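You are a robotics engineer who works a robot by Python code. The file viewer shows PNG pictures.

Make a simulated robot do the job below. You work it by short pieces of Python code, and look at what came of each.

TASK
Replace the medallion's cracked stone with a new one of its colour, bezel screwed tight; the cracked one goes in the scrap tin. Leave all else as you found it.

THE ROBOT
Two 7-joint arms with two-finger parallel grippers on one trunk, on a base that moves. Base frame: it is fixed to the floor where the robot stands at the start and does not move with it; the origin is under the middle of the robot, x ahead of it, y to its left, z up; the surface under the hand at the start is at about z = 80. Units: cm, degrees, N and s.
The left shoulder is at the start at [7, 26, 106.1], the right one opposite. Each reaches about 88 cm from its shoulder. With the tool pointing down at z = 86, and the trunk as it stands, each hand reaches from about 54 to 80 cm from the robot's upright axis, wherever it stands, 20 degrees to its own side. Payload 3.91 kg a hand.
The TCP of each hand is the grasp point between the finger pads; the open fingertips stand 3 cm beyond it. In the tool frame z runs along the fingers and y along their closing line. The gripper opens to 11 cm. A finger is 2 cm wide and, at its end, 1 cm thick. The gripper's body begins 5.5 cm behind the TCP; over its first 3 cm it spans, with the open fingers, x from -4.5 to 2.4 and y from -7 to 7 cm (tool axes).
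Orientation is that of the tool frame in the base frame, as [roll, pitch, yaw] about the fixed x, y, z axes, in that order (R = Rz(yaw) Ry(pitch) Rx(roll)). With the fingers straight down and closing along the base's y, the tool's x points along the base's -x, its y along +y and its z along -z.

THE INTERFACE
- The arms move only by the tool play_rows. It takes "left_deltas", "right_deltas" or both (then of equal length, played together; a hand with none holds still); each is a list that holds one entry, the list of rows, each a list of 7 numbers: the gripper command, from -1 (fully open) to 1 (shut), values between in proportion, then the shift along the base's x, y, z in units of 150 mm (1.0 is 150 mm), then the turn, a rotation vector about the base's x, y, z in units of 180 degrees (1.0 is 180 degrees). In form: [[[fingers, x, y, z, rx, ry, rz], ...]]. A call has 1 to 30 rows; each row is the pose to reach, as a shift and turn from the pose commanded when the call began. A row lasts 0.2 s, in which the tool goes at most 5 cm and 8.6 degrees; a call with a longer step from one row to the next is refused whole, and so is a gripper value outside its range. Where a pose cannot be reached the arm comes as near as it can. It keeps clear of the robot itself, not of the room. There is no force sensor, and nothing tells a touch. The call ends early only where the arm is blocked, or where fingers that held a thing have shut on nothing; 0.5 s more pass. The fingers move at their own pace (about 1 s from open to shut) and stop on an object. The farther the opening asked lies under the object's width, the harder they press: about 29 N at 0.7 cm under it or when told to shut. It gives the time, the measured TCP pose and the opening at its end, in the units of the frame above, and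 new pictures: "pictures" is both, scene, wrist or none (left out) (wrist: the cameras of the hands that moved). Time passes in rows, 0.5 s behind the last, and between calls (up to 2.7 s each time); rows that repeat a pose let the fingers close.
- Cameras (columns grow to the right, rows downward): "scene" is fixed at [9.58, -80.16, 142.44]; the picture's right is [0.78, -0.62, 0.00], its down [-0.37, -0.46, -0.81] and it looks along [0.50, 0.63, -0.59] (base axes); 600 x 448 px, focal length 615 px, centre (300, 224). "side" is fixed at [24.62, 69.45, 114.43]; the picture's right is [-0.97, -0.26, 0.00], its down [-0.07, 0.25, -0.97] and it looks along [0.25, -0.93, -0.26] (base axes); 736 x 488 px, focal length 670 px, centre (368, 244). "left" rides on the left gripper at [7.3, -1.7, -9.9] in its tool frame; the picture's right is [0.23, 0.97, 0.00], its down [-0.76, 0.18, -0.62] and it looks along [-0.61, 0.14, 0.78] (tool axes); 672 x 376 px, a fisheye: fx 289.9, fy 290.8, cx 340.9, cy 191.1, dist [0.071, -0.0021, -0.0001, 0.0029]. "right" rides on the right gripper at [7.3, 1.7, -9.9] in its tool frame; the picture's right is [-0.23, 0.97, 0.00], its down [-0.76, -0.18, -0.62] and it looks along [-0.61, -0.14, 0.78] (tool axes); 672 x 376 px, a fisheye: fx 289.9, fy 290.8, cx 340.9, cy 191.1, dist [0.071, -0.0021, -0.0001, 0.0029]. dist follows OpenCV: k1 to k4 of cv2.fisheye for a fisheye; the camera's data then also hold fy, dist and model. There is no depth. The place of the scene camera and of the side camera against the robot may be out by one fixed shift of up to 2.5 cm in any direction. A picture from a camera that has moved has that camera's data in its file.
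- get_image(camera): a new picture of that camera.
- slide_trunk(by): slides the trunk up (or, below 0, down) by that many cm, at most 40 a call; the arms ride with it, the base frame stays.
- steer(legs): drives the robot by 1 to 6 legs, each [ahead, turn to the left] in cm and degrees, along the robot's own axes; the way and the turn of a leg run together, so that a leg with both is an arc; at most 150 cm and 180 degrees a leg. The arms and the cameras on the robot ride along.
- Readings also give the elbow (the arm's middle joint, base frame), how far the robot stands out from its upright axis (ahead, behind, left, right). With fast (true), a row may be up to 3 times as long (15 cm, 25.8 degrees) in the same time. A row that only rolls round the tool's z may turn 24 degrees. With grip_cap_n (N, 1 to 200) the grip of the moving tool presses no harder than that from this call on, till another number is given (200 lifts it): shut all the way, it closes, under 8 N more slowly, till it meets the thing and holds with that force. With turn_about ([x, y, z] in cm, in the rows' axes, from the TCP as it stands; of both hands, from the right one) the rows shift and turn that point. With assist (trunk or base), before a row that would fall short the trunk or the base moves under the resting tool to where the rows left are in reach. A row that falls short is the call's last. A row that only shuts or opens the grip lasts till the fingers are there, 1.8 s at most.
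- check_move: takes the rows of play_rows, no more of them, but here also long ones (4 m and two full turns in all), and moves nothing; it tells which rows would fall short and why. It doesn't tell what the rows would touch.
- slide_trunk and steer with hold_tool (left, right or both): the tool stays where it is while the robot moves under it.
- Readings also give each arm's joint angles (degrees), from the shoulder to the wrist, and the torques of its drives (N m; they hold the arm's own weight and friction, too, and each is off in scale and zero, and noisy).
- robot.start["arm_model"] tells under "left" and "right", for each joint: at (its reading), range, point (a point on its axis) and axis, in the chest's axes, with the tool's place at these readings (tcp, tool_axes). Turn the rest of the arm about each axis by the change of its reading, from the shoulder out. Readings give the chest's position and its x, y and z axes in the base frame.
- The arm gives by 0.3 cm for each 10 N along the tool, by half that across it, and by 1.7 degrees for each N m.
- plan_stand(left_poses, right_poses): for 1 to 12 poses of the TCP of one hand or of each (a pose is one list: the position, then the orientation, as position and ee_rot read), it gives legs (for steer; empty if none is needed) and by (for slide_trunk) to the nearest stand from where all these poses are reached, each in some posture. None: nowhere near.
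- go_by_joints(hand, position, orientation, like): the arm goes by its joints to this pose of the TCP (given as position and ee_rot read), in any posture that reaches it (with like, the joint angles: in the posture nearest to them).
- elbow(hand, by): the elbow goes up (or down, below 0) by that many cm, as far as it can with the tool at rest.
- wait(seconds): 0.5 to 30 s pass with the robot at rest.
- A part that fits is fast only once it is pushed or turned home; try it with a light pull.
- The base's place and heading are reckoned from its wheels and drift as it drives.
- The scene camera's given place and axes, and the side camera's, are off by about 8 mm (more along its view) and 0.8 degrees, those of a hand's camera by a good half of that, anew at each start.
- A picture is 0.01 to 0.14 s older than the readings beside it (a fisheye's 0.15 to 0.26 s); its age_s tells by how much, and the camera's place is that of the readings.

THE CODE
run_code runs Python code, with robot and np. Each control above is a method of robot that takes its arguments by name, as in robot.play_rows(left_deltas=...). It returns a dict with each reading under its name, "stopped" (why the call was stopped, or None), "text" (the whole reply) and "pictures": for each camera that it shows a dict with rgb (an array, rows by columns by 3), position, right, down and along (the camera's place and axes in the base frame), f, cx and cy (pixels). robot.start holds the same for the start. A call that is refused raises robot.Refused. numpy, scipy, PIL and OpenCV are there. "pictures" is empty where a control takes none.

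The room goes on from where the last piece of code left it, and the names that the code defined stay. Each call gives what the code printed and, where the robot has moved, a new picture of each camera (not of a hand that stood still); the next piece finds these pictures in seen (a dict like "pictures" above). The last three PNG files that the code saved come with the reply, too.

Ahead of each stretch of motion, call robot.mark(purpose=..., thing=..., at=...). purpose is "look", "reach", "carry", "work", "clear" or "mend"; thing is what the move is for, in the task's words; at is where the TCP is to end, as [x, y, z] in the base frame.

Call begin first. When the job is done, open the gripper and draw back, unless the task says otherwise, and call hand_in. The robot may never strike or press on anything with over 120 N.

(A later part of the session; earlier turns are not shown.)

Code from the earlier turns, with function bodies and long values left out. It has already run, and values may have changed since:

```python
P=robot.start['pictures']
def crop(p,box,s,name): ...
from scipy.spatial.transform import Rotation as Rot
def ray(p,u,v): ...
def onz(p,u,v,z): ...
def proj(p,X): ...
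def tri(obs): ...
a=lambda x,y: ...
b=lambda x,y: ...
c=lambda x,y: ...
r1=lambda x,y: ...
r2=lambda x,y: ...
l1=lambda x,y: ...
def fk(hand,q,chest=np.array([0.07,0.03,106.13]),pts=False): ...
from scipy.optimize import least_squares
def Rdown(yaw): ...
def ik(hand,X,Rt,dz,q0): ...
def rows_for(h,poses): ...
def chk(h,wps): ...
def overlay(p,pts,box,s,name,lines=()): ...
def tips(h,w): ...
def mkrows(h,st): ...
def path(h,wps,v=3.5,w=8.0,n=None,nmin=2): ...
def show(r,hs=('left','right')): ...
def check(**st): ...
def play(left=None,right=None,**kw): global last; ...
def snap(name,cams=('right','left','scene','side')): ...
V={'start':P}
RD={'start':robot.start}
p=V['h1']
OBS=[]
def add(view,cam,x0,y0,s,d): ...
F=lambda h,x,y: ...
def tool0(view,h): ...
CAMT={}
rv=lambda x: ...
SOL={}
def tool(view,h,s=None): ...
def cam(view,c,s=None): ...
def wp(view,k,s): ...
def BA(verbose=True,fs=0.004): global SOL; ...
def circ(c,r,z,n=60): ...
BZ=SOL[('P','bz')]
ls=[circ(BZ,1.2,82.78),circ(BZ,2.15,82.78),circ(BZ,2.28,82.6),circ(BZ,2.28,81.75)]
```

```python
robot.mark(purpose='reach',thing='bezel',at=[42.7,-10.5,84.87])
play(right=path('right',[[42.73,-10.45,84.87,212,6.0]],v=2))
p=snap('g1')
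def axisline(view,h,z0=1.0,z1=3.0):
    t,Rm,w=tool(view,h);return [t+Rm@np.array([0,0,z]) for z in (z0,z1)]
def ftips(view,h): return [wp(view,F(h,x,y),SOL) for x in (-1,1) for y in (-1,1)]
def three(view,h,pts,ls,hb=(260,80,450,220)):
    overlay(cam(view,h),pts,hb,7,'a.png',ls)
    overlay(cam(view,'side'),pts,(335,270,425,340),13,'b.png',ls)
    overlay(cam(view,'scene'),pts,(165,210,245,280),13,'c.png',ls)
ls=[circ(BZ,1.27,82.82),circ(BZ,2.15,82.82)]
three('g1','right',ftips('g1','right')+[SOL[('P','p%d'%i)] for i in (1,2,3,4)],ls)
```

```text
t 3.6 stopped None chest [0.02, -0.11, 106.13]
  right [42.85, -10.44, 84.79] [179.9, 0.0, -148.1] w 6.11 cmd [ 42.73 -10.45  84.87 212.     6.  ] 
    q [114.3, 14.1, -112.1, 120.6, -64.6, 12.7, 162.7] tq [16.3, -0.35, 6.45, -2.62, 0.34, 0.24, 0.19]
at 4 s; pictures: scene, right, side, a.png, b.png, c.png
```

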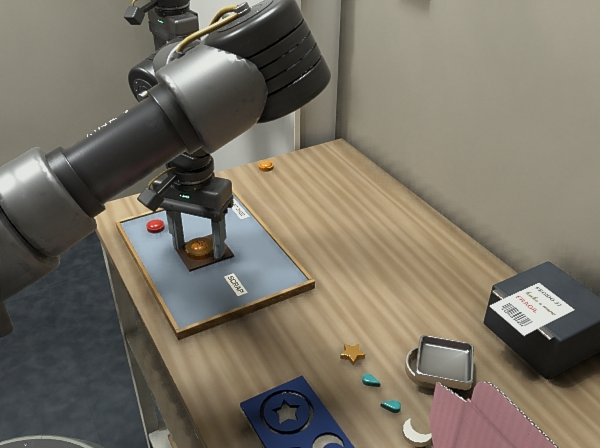

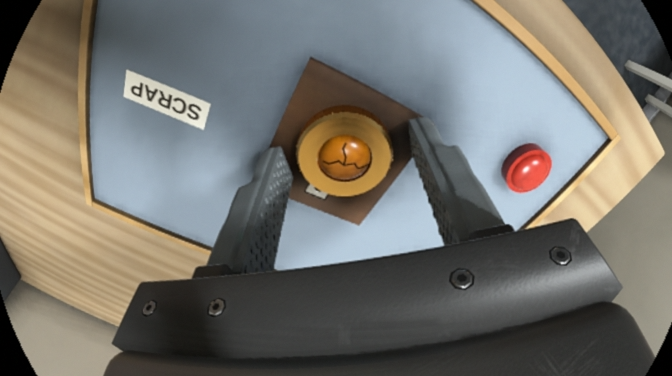

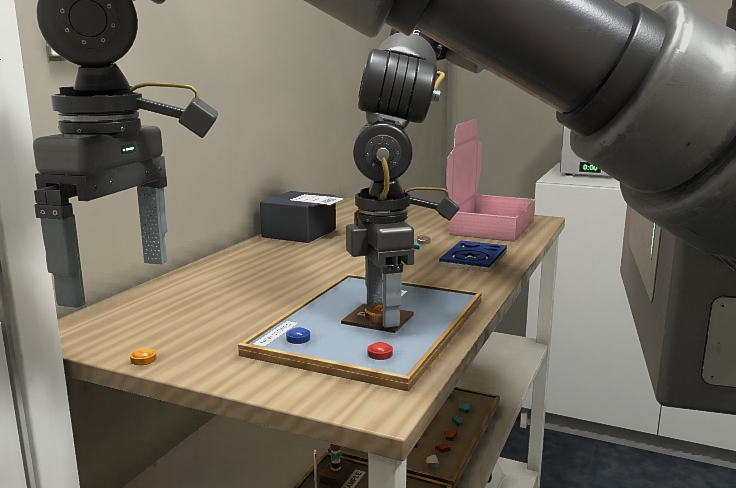

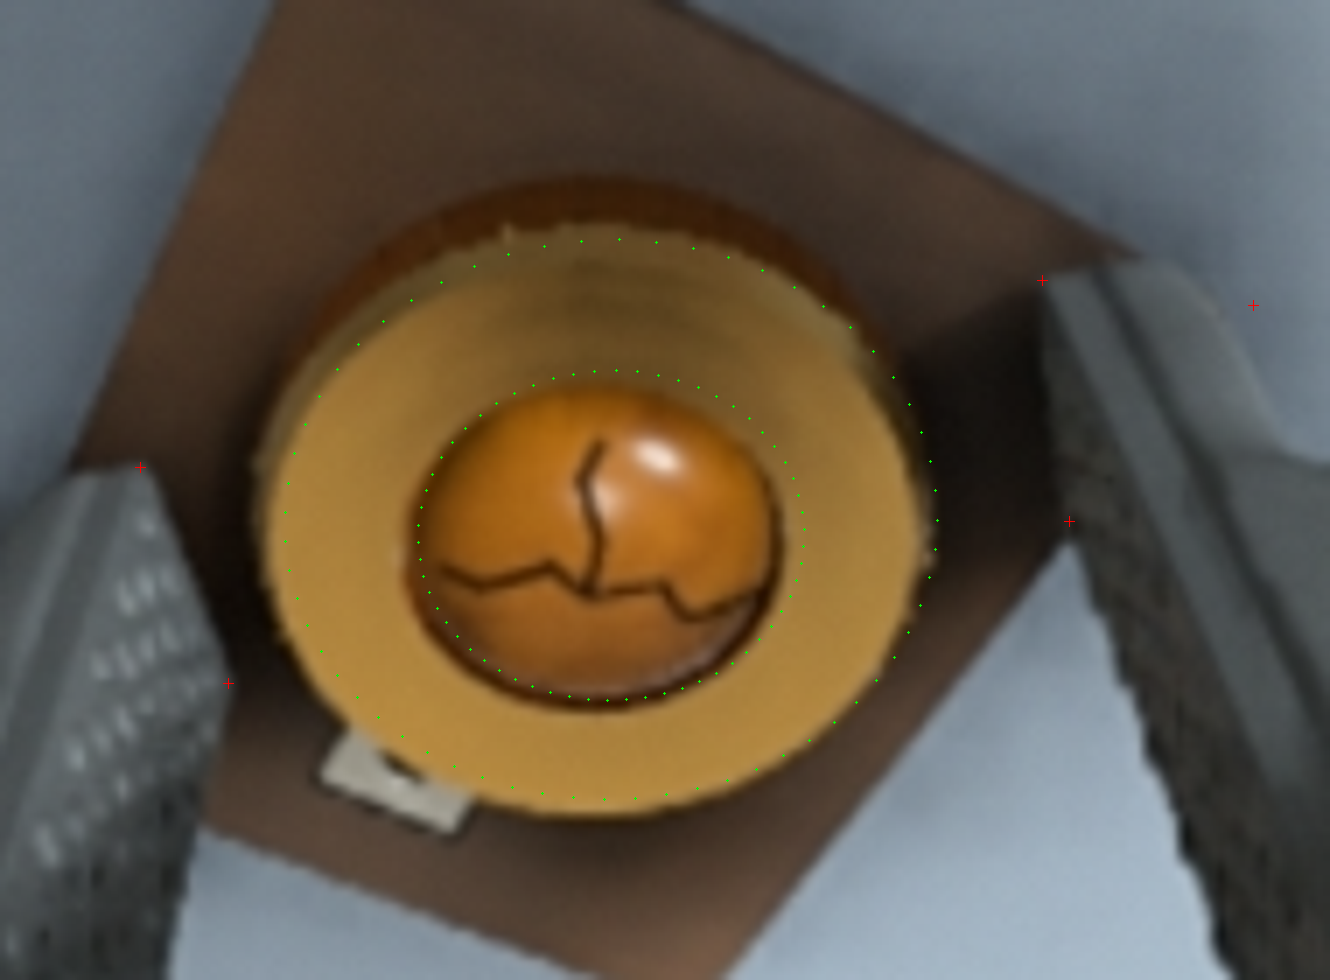

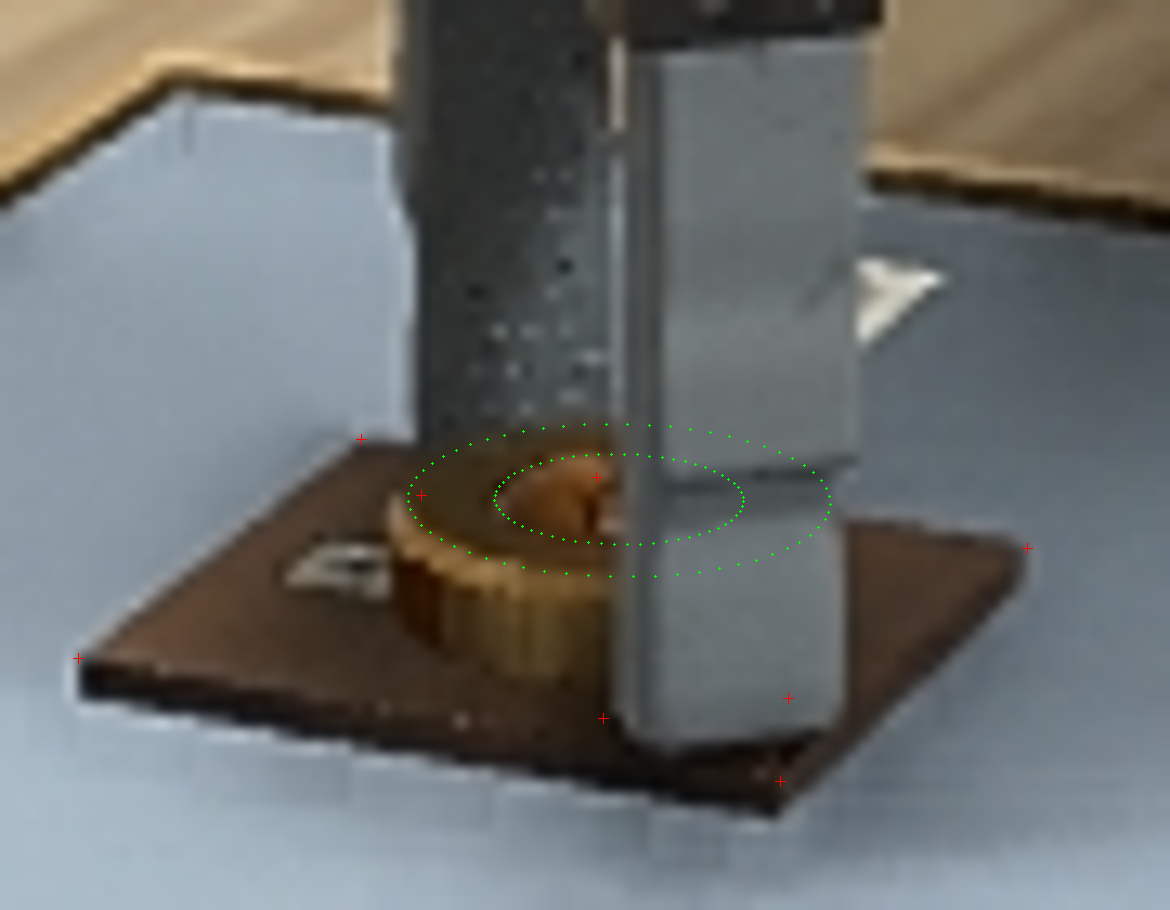

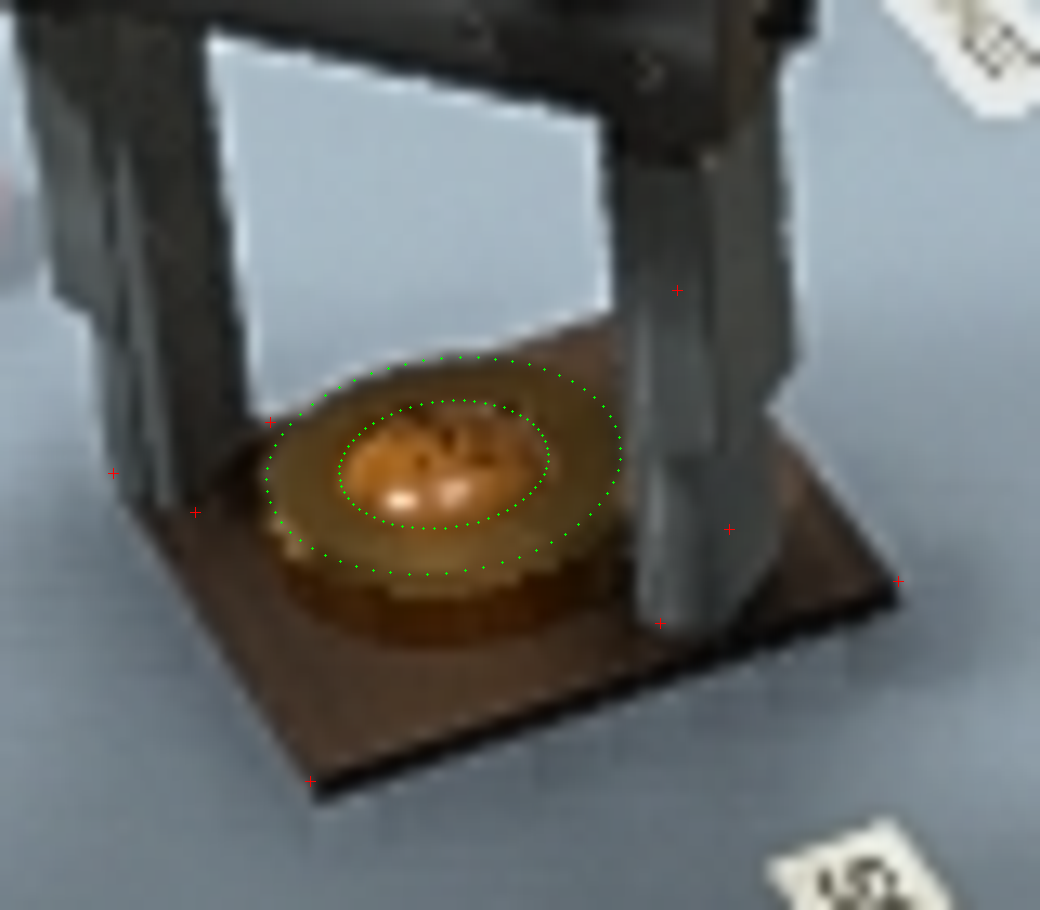

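```python
def tcam(view,h):
    q=dict(V[view][h]);d=SOL[('C',h)]
    q['position']=CAMT[h][0]+d[:3];q['right'],q['down'],q['along']=(rv(d[3:6])@CAMT[h][1]).T
    q['f']*=1+d[6];q['fy']*=1+d[6];return q
def fitc(q,px,z):
    X=np.array([onz(q,u,v,z) for u,v in px])[:,:2]
    s=np.linalg.lstsq(np.c_[2*X,np.ones(len(X))],(X**2).sum(1),rcond=None)[0]
    r=np.sqrt(s[2]+s[0]**2+s[1]**2);return s[:2].round(3),round(r,3),round(np.std(np.linalg.norm(X-s[:2],axis=1)),3)
def px(x0,y0,s,l): return [(x0+u/s-.5,y0+v/s-.5) for u,v in l]
hole=px(260,80,7,[(403,555),(598,381),(785,540),(595,713),(450,655),(735,660),(740,437),(458,432)])
for z in (1.9,2.0,2.1): print(z,fitc(tcam('g1','right'),hole,z))
print(tool0('g1','right')[1])
r=robot.get_image(camera='right');print(r['text'])
```

```text
1.9 (array([ 0.175, -0.08 ]), np.float64(1.267), np.float64(0.01))
2.0 (array([ 0.114, -0.093]), np.float64(1.278), np.float64(0.01))
2.1 (array([ 0.052, -0.106]), np.float64(1.289), np.float64(0.01))
[[-0.84897169 -0.52843753 -0.0009223 ]
 [-0.52843833  0.84897039  0.00148173]
 [-0.          0.00174533 -0.99999848]]
taken
at 4 s; pictures: none, as the robot has not moved
```

```python
robot.mark(purpose='work',thing='bezel',at=[42.68,-10.55,84.9])
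g=[42.68,-10.55,84.87,212,0.0]
play(right=[g[:4]+[6.0],g,g])
p=snap('g2')
play(right=[[42.68,-10.55,84.87+0.2*a_/360,212+a_,0] for a_ in (3,8,15,23,31,38,43,45)])
p=snap('g3')
crop(V['g2']['right'],(260,80,450,220),7,'a.png')
crop(V['g3']['right'],(260,80,450,220),7,'b.png')
PL=[SOL[('P',k)] for k in ('p1','p2','p3','p4','c1','c2','c3','c4')]
overlay(cam('g3','side'),PL,(230,260,500,400),5.5,'c.png')
```

```text
t 4.9 stopped None chest [0.01, -0.1, 106.12]
  right [42.71, -10.54, 84.93] [179.9, 0.0, -148.1] w 4.43 cmd [ 42.68 -10.55  84.87 212.     0.  ] 
    q [114.4, 14.3, -112.1, 120.9, -64.6, 12.6, 162.8] tq [16.39, -0.83, 6.31, -2.92, 0.23, 0.32, 0.2]
t 6.8 stopped None chest [0.05, -0.14, 106.17]
  right [42.7, -10.57, 84.94] [-180.0, -0.2, -103.3] w 4.43 cmd [ 42.68 -10.55  84.9  257.     0.  ] 
    q [116.1, 13.5, -114.5, 121.0, -62.0, 13.0, 118.4] tq [15.58, -2.19, 6.59, -2.13, 0.96, 0.8, 0.2]
at 7 s; pictures: scene, right, side, a.png, b.png, c.png
```

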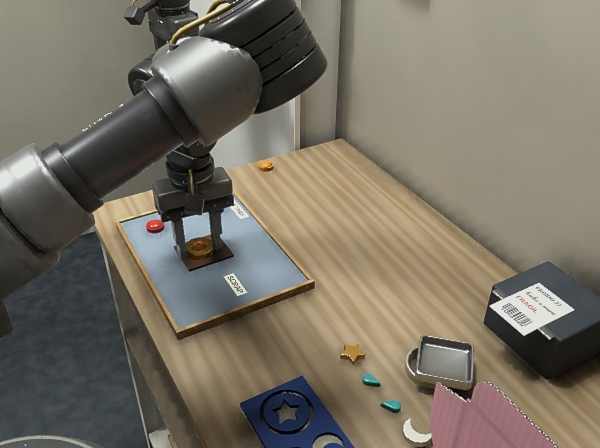

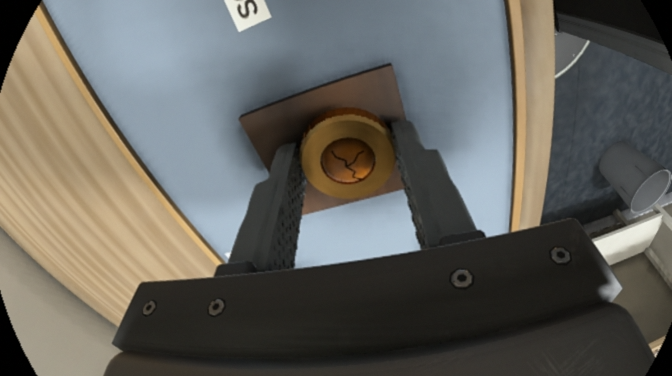

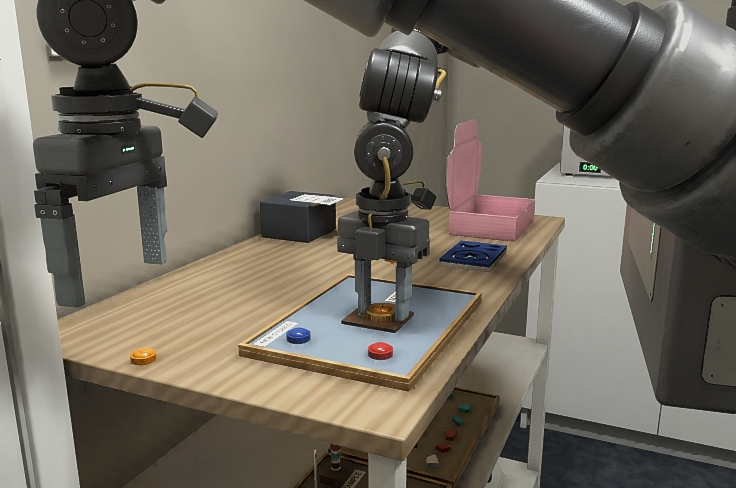

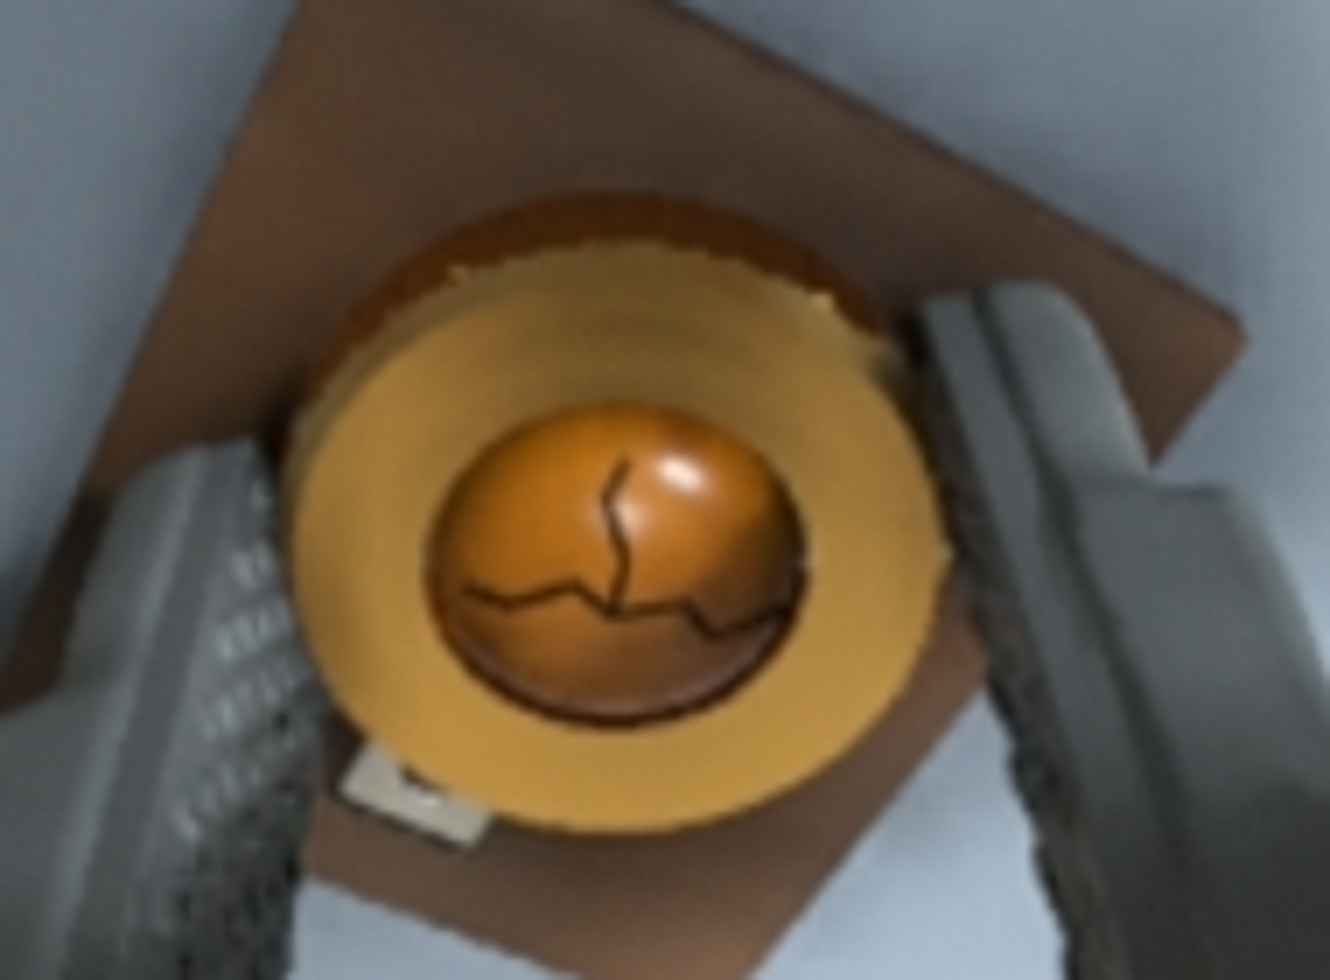

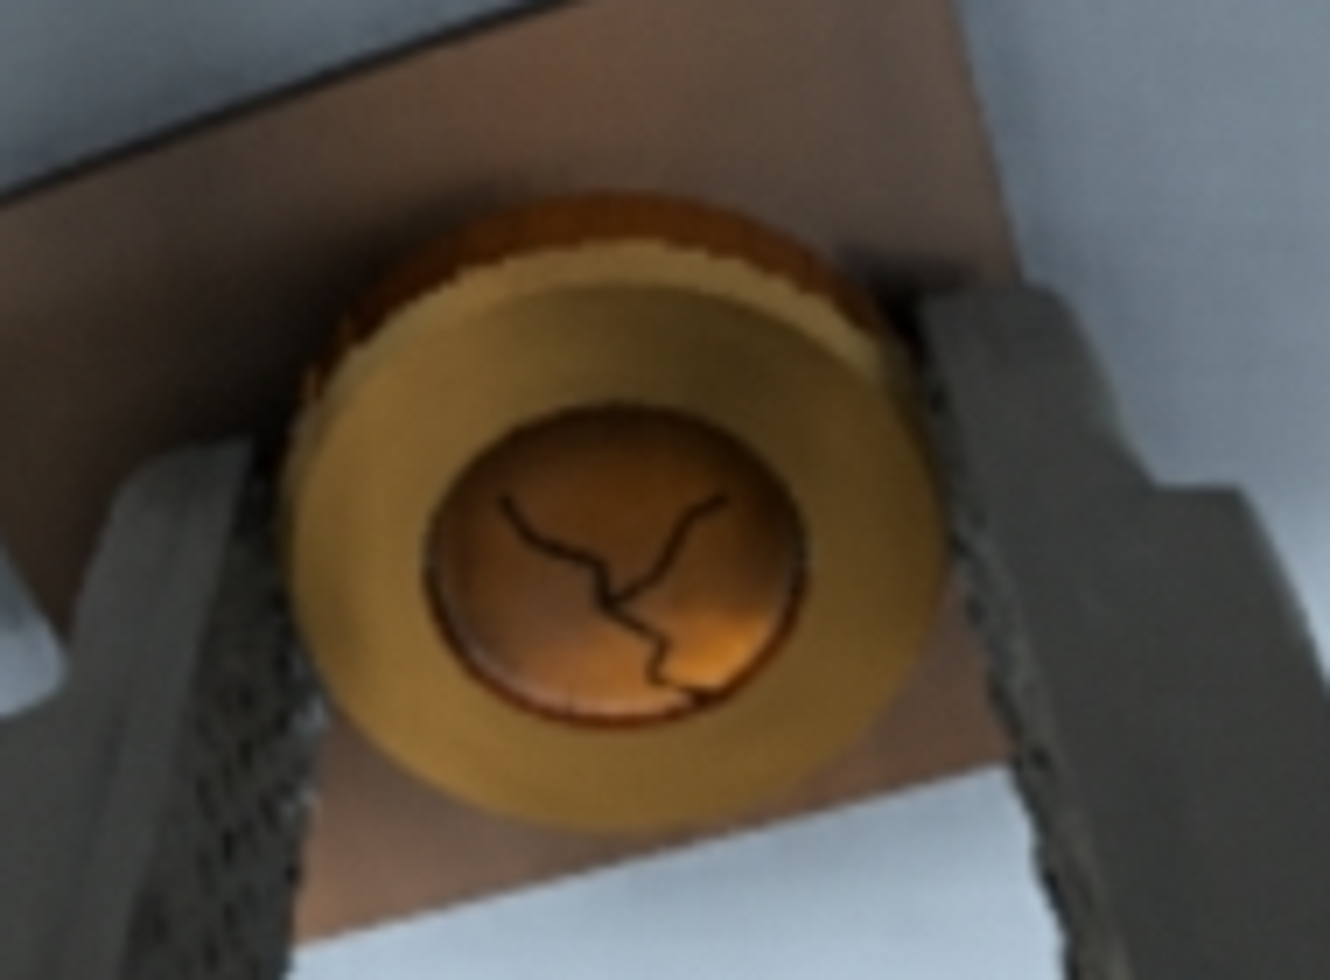

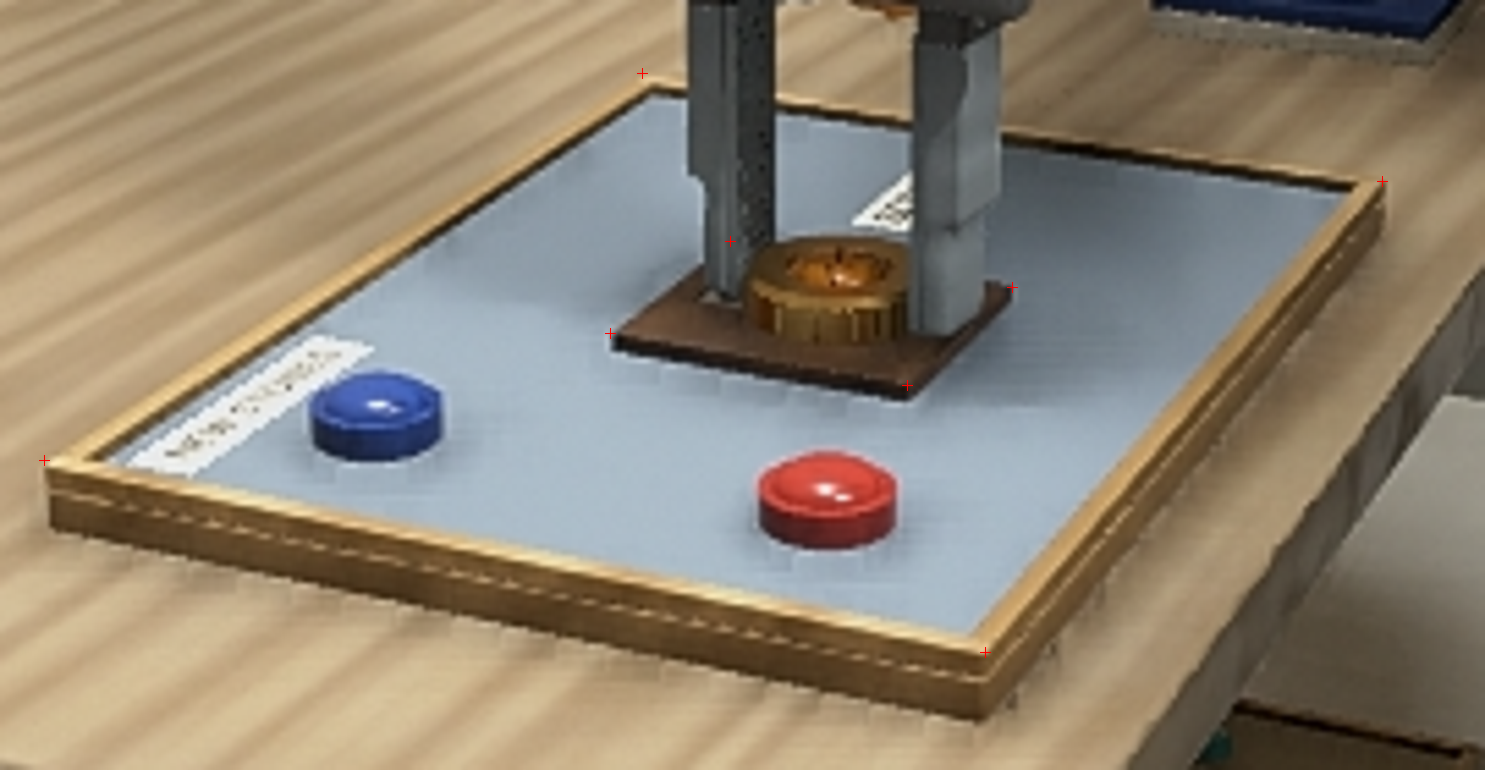

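```python
st=path('right',[[42.68,-10.55,85.08,400,0]],w=16)
try:
    play(right=st)
except robot.Refused as e:
    print(e); play(right=path('right',[[42.68,-10.55,85.08,400,0]],w=8.4))
p=snap('g4')
ls=[circ(BZ,1.27,82.82),circ(BZ,2.15,82.82)]
three('g4','right',ftips('g4','right')+PL,ls)
```

```text
t 9.5 stopped None chest [0.06, -0.03, 106.17]
  right [42.71, -10.44, 85.0] [-179.9, 0.1, 40.1] w 4.43 cmd [ 42.68 -10.55  85.08 400.     0.  ] 
    q [120.9, 11.4, -121.3, 121.5, -53.9, 14.1, -24.0] tq [15.43, -0.42, 5.01, -2.65, -0.34, 0.42, 0.13]
at 9 s; pictures: scene, right, side, a.png, b.png, c.png
```

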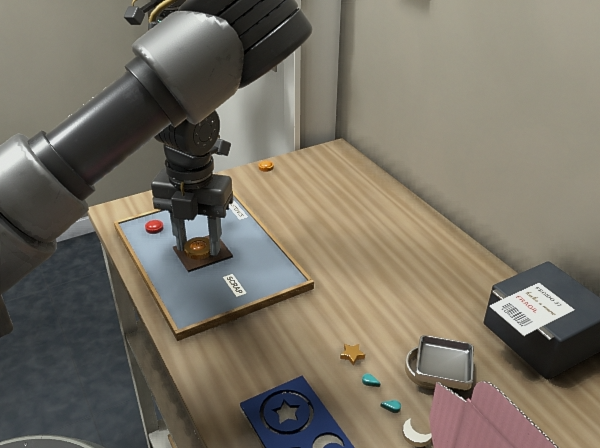

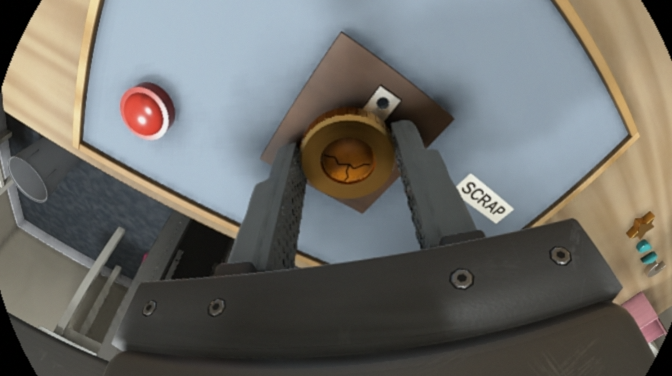

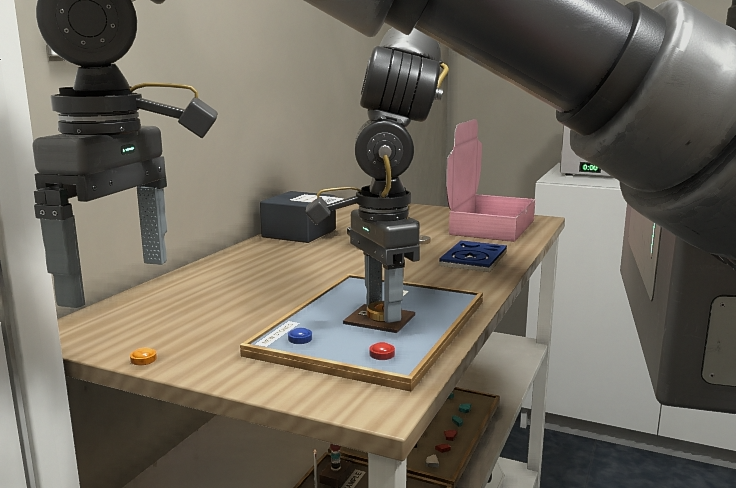

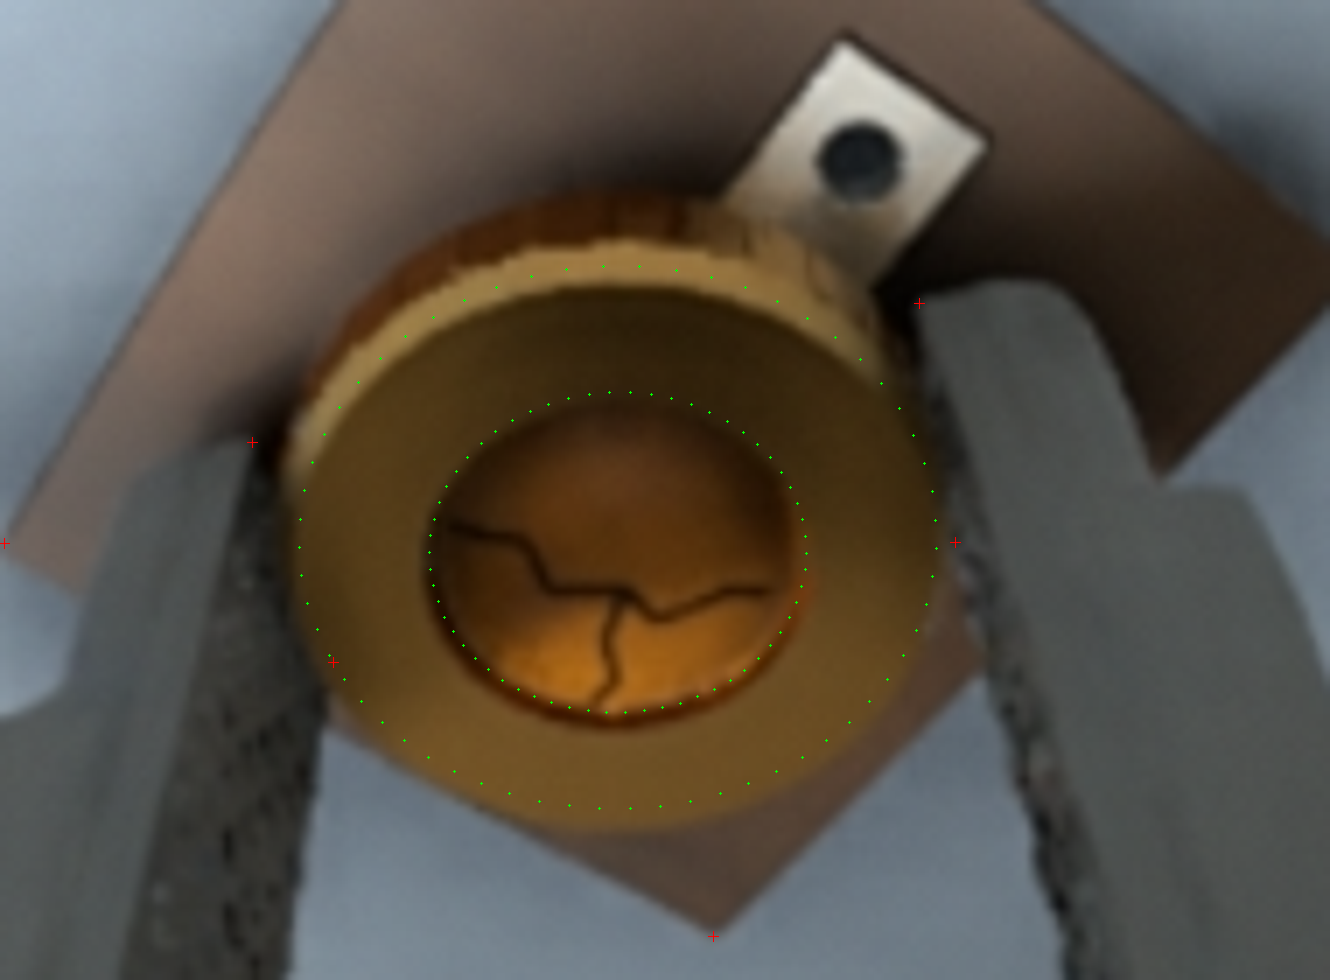

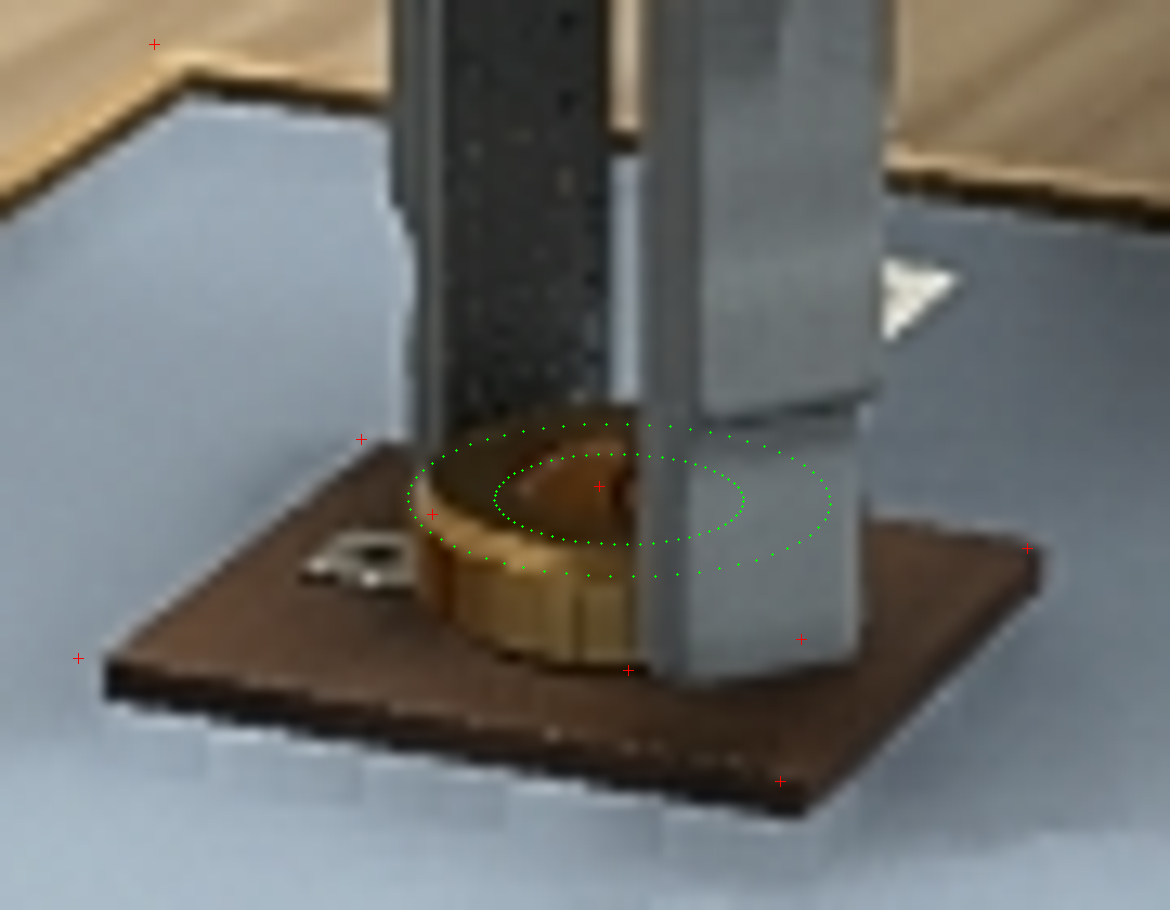

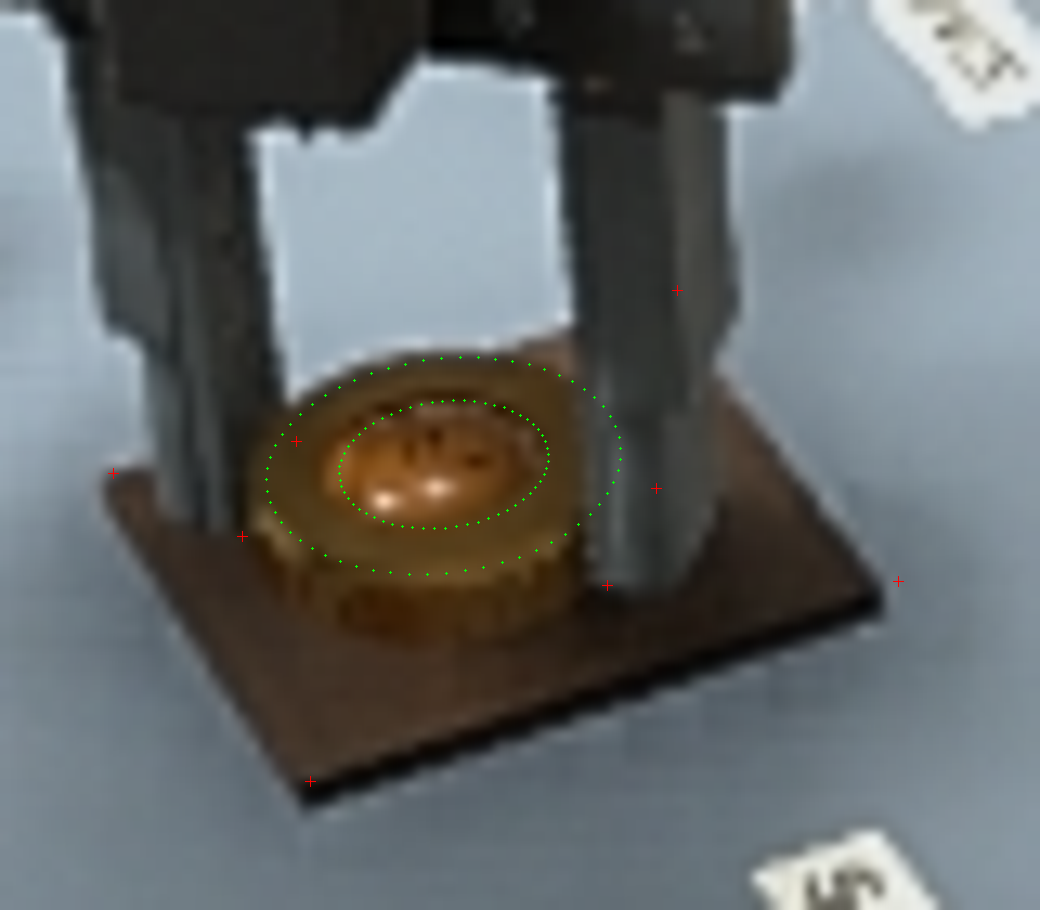

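```python
st=path('right',[[42.75,-10.55,85.35,535,0]],w=16)
check(right=st)
play(right=st)
p=snap('g5')
three('g5','right',ftips('g5','right')+PL,ls)
```

```text
every row is in reach
t 12.3 stopped None chest [0.04, -0.06, 106.21]
  right [42.68, -10.56, 85.43] [-179.8, -0.2, 174.8] w 4.43 cmd [ 42.75 -10.55  85.35 535.     0.  ] 
    q [125.2, 8.7, -127.6, 121.5, -46.6, 15.4, -157.9] tq [16.31, 0.28, 5.59, -4.67, 0.26, -0.15, 0.26]
at 12 s; pictures: scene, right, side, a.png, b.png, c.png
```

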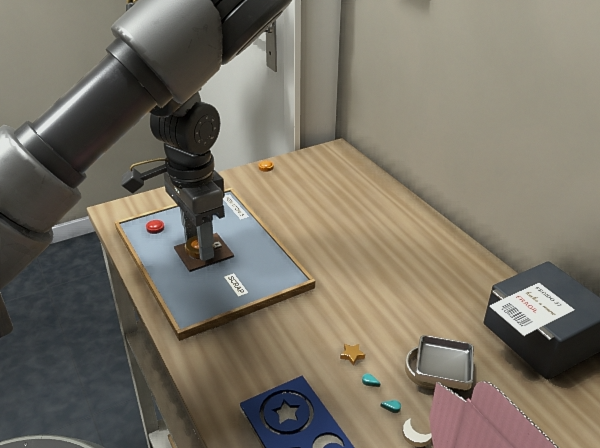

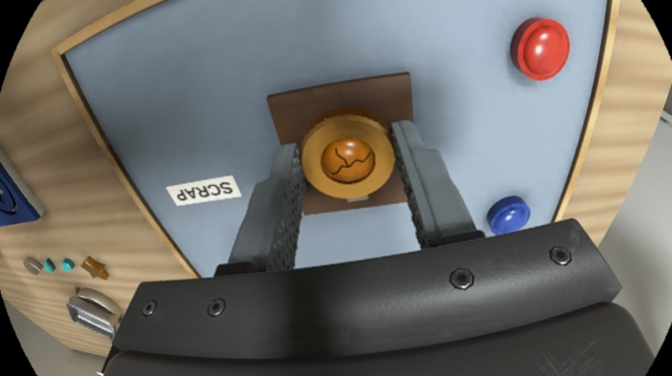

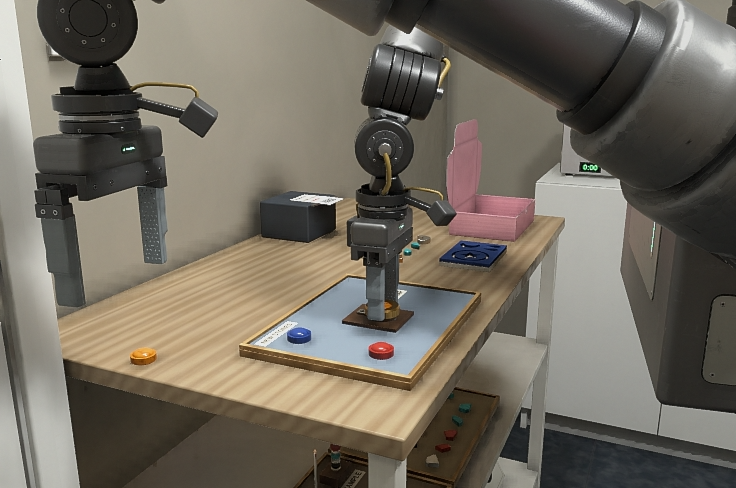

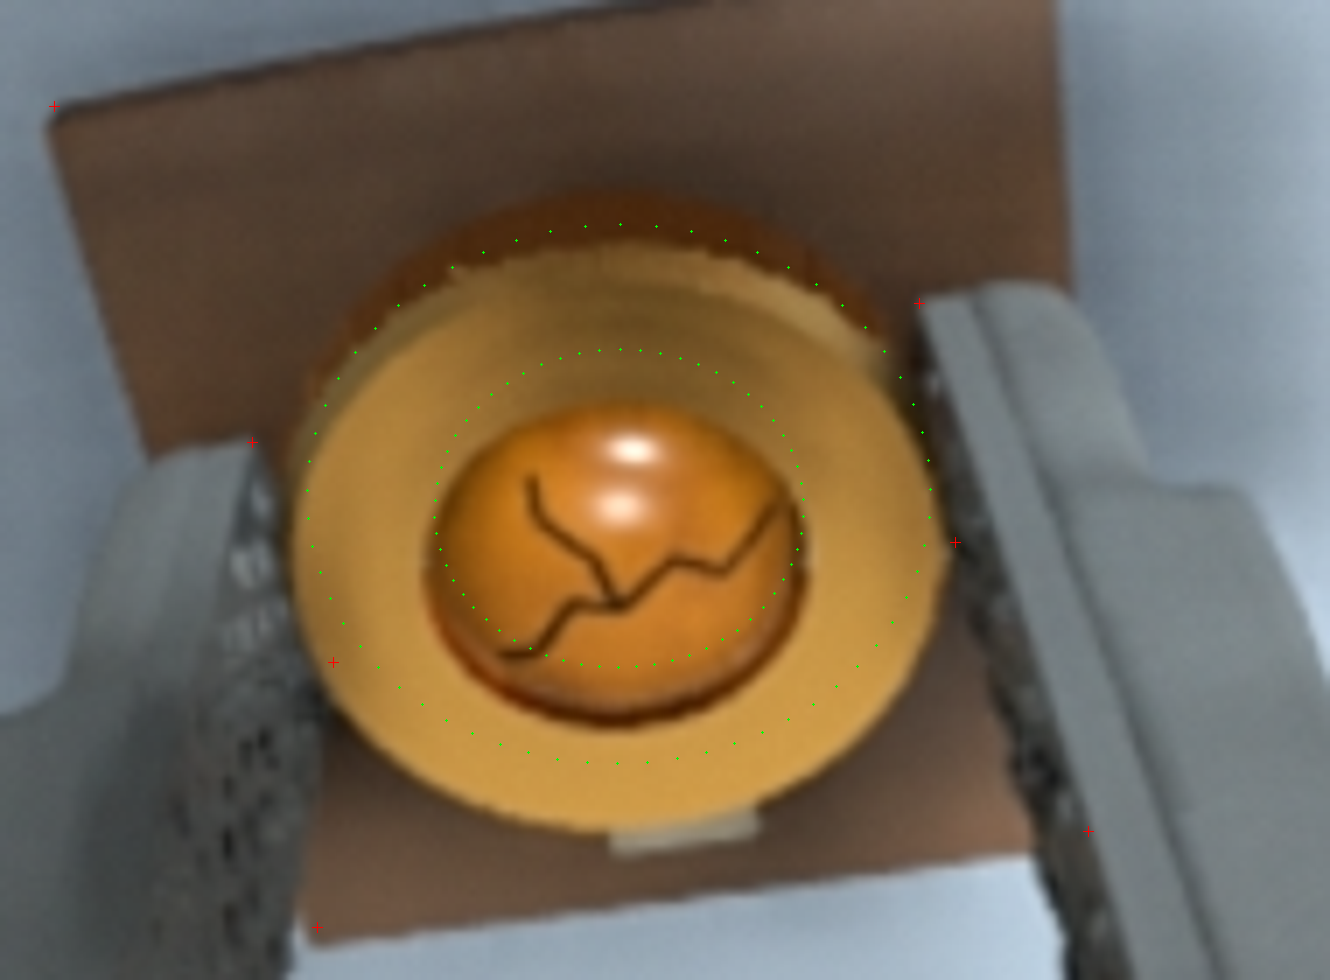

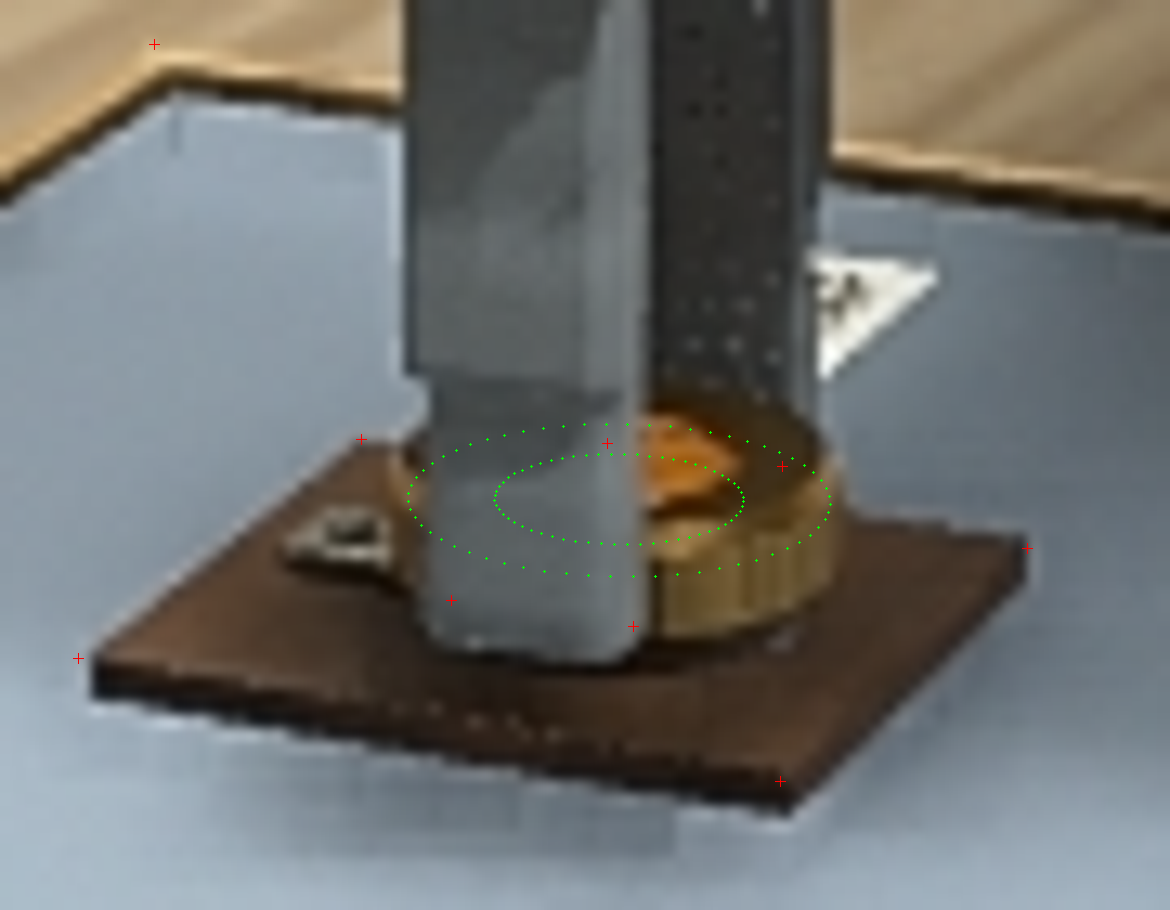

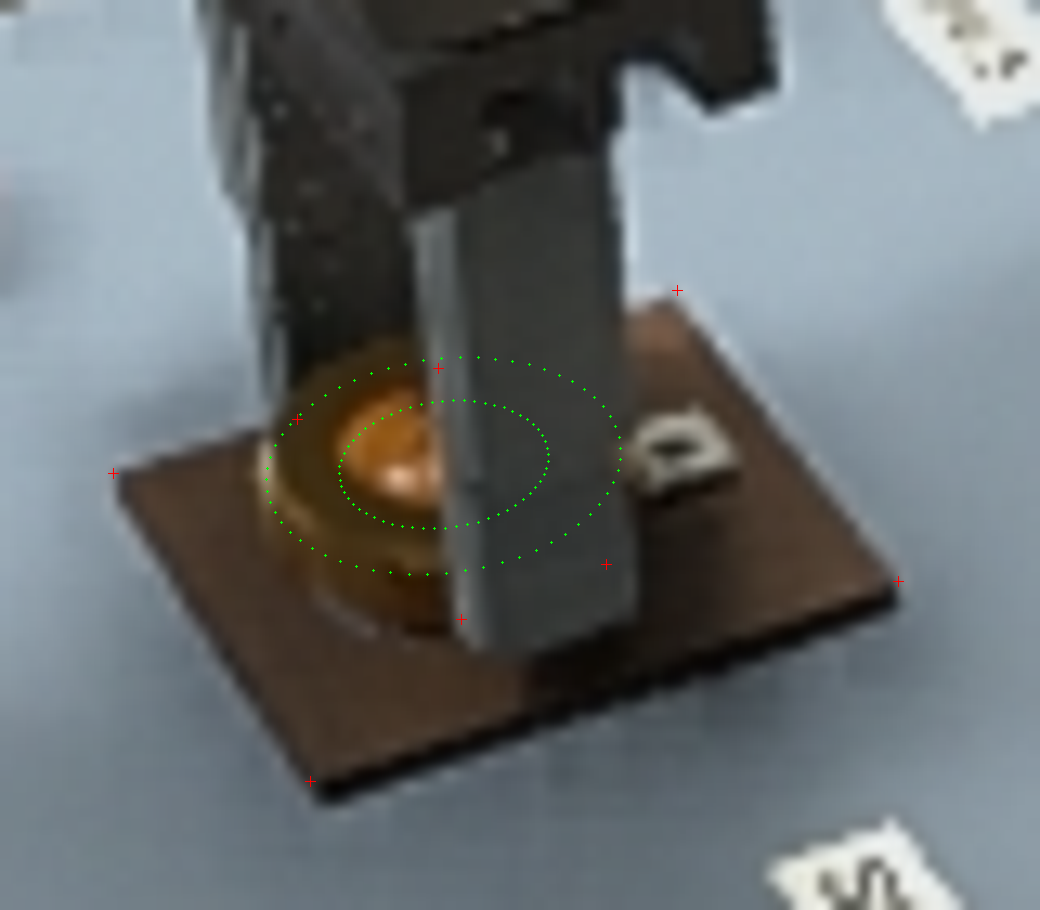

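```python
robot.mark(purpose='mend',thing='medallion',at=[42.75,-10.55,84.9])
play(right=[[42.75,-10.55,z,535,0] for z in (85.2,85.0,84.9)])
p=snap('g6')
three('g6','right',ftips('g6','right')+PL,ls)
```

```text
t 13.1 stopped None chest [0.03, -0.06, 106.21]
  right [42.71, -10.63, 84.93] [180.0, -0.1, 174.8] w 4.43 cmd [ 42.75 -10.55  84.9  535.     0.  ] 
    q [124.7, 8.7, -127.8, 121.6, -46.5, 14.6, -157.9] tq [15.69, 0.99, 4.49, -4.6, 0.02, -0.14, 0.17]
at 13 s; pictures: scene, right, side, a.png, b.png, c.png
```

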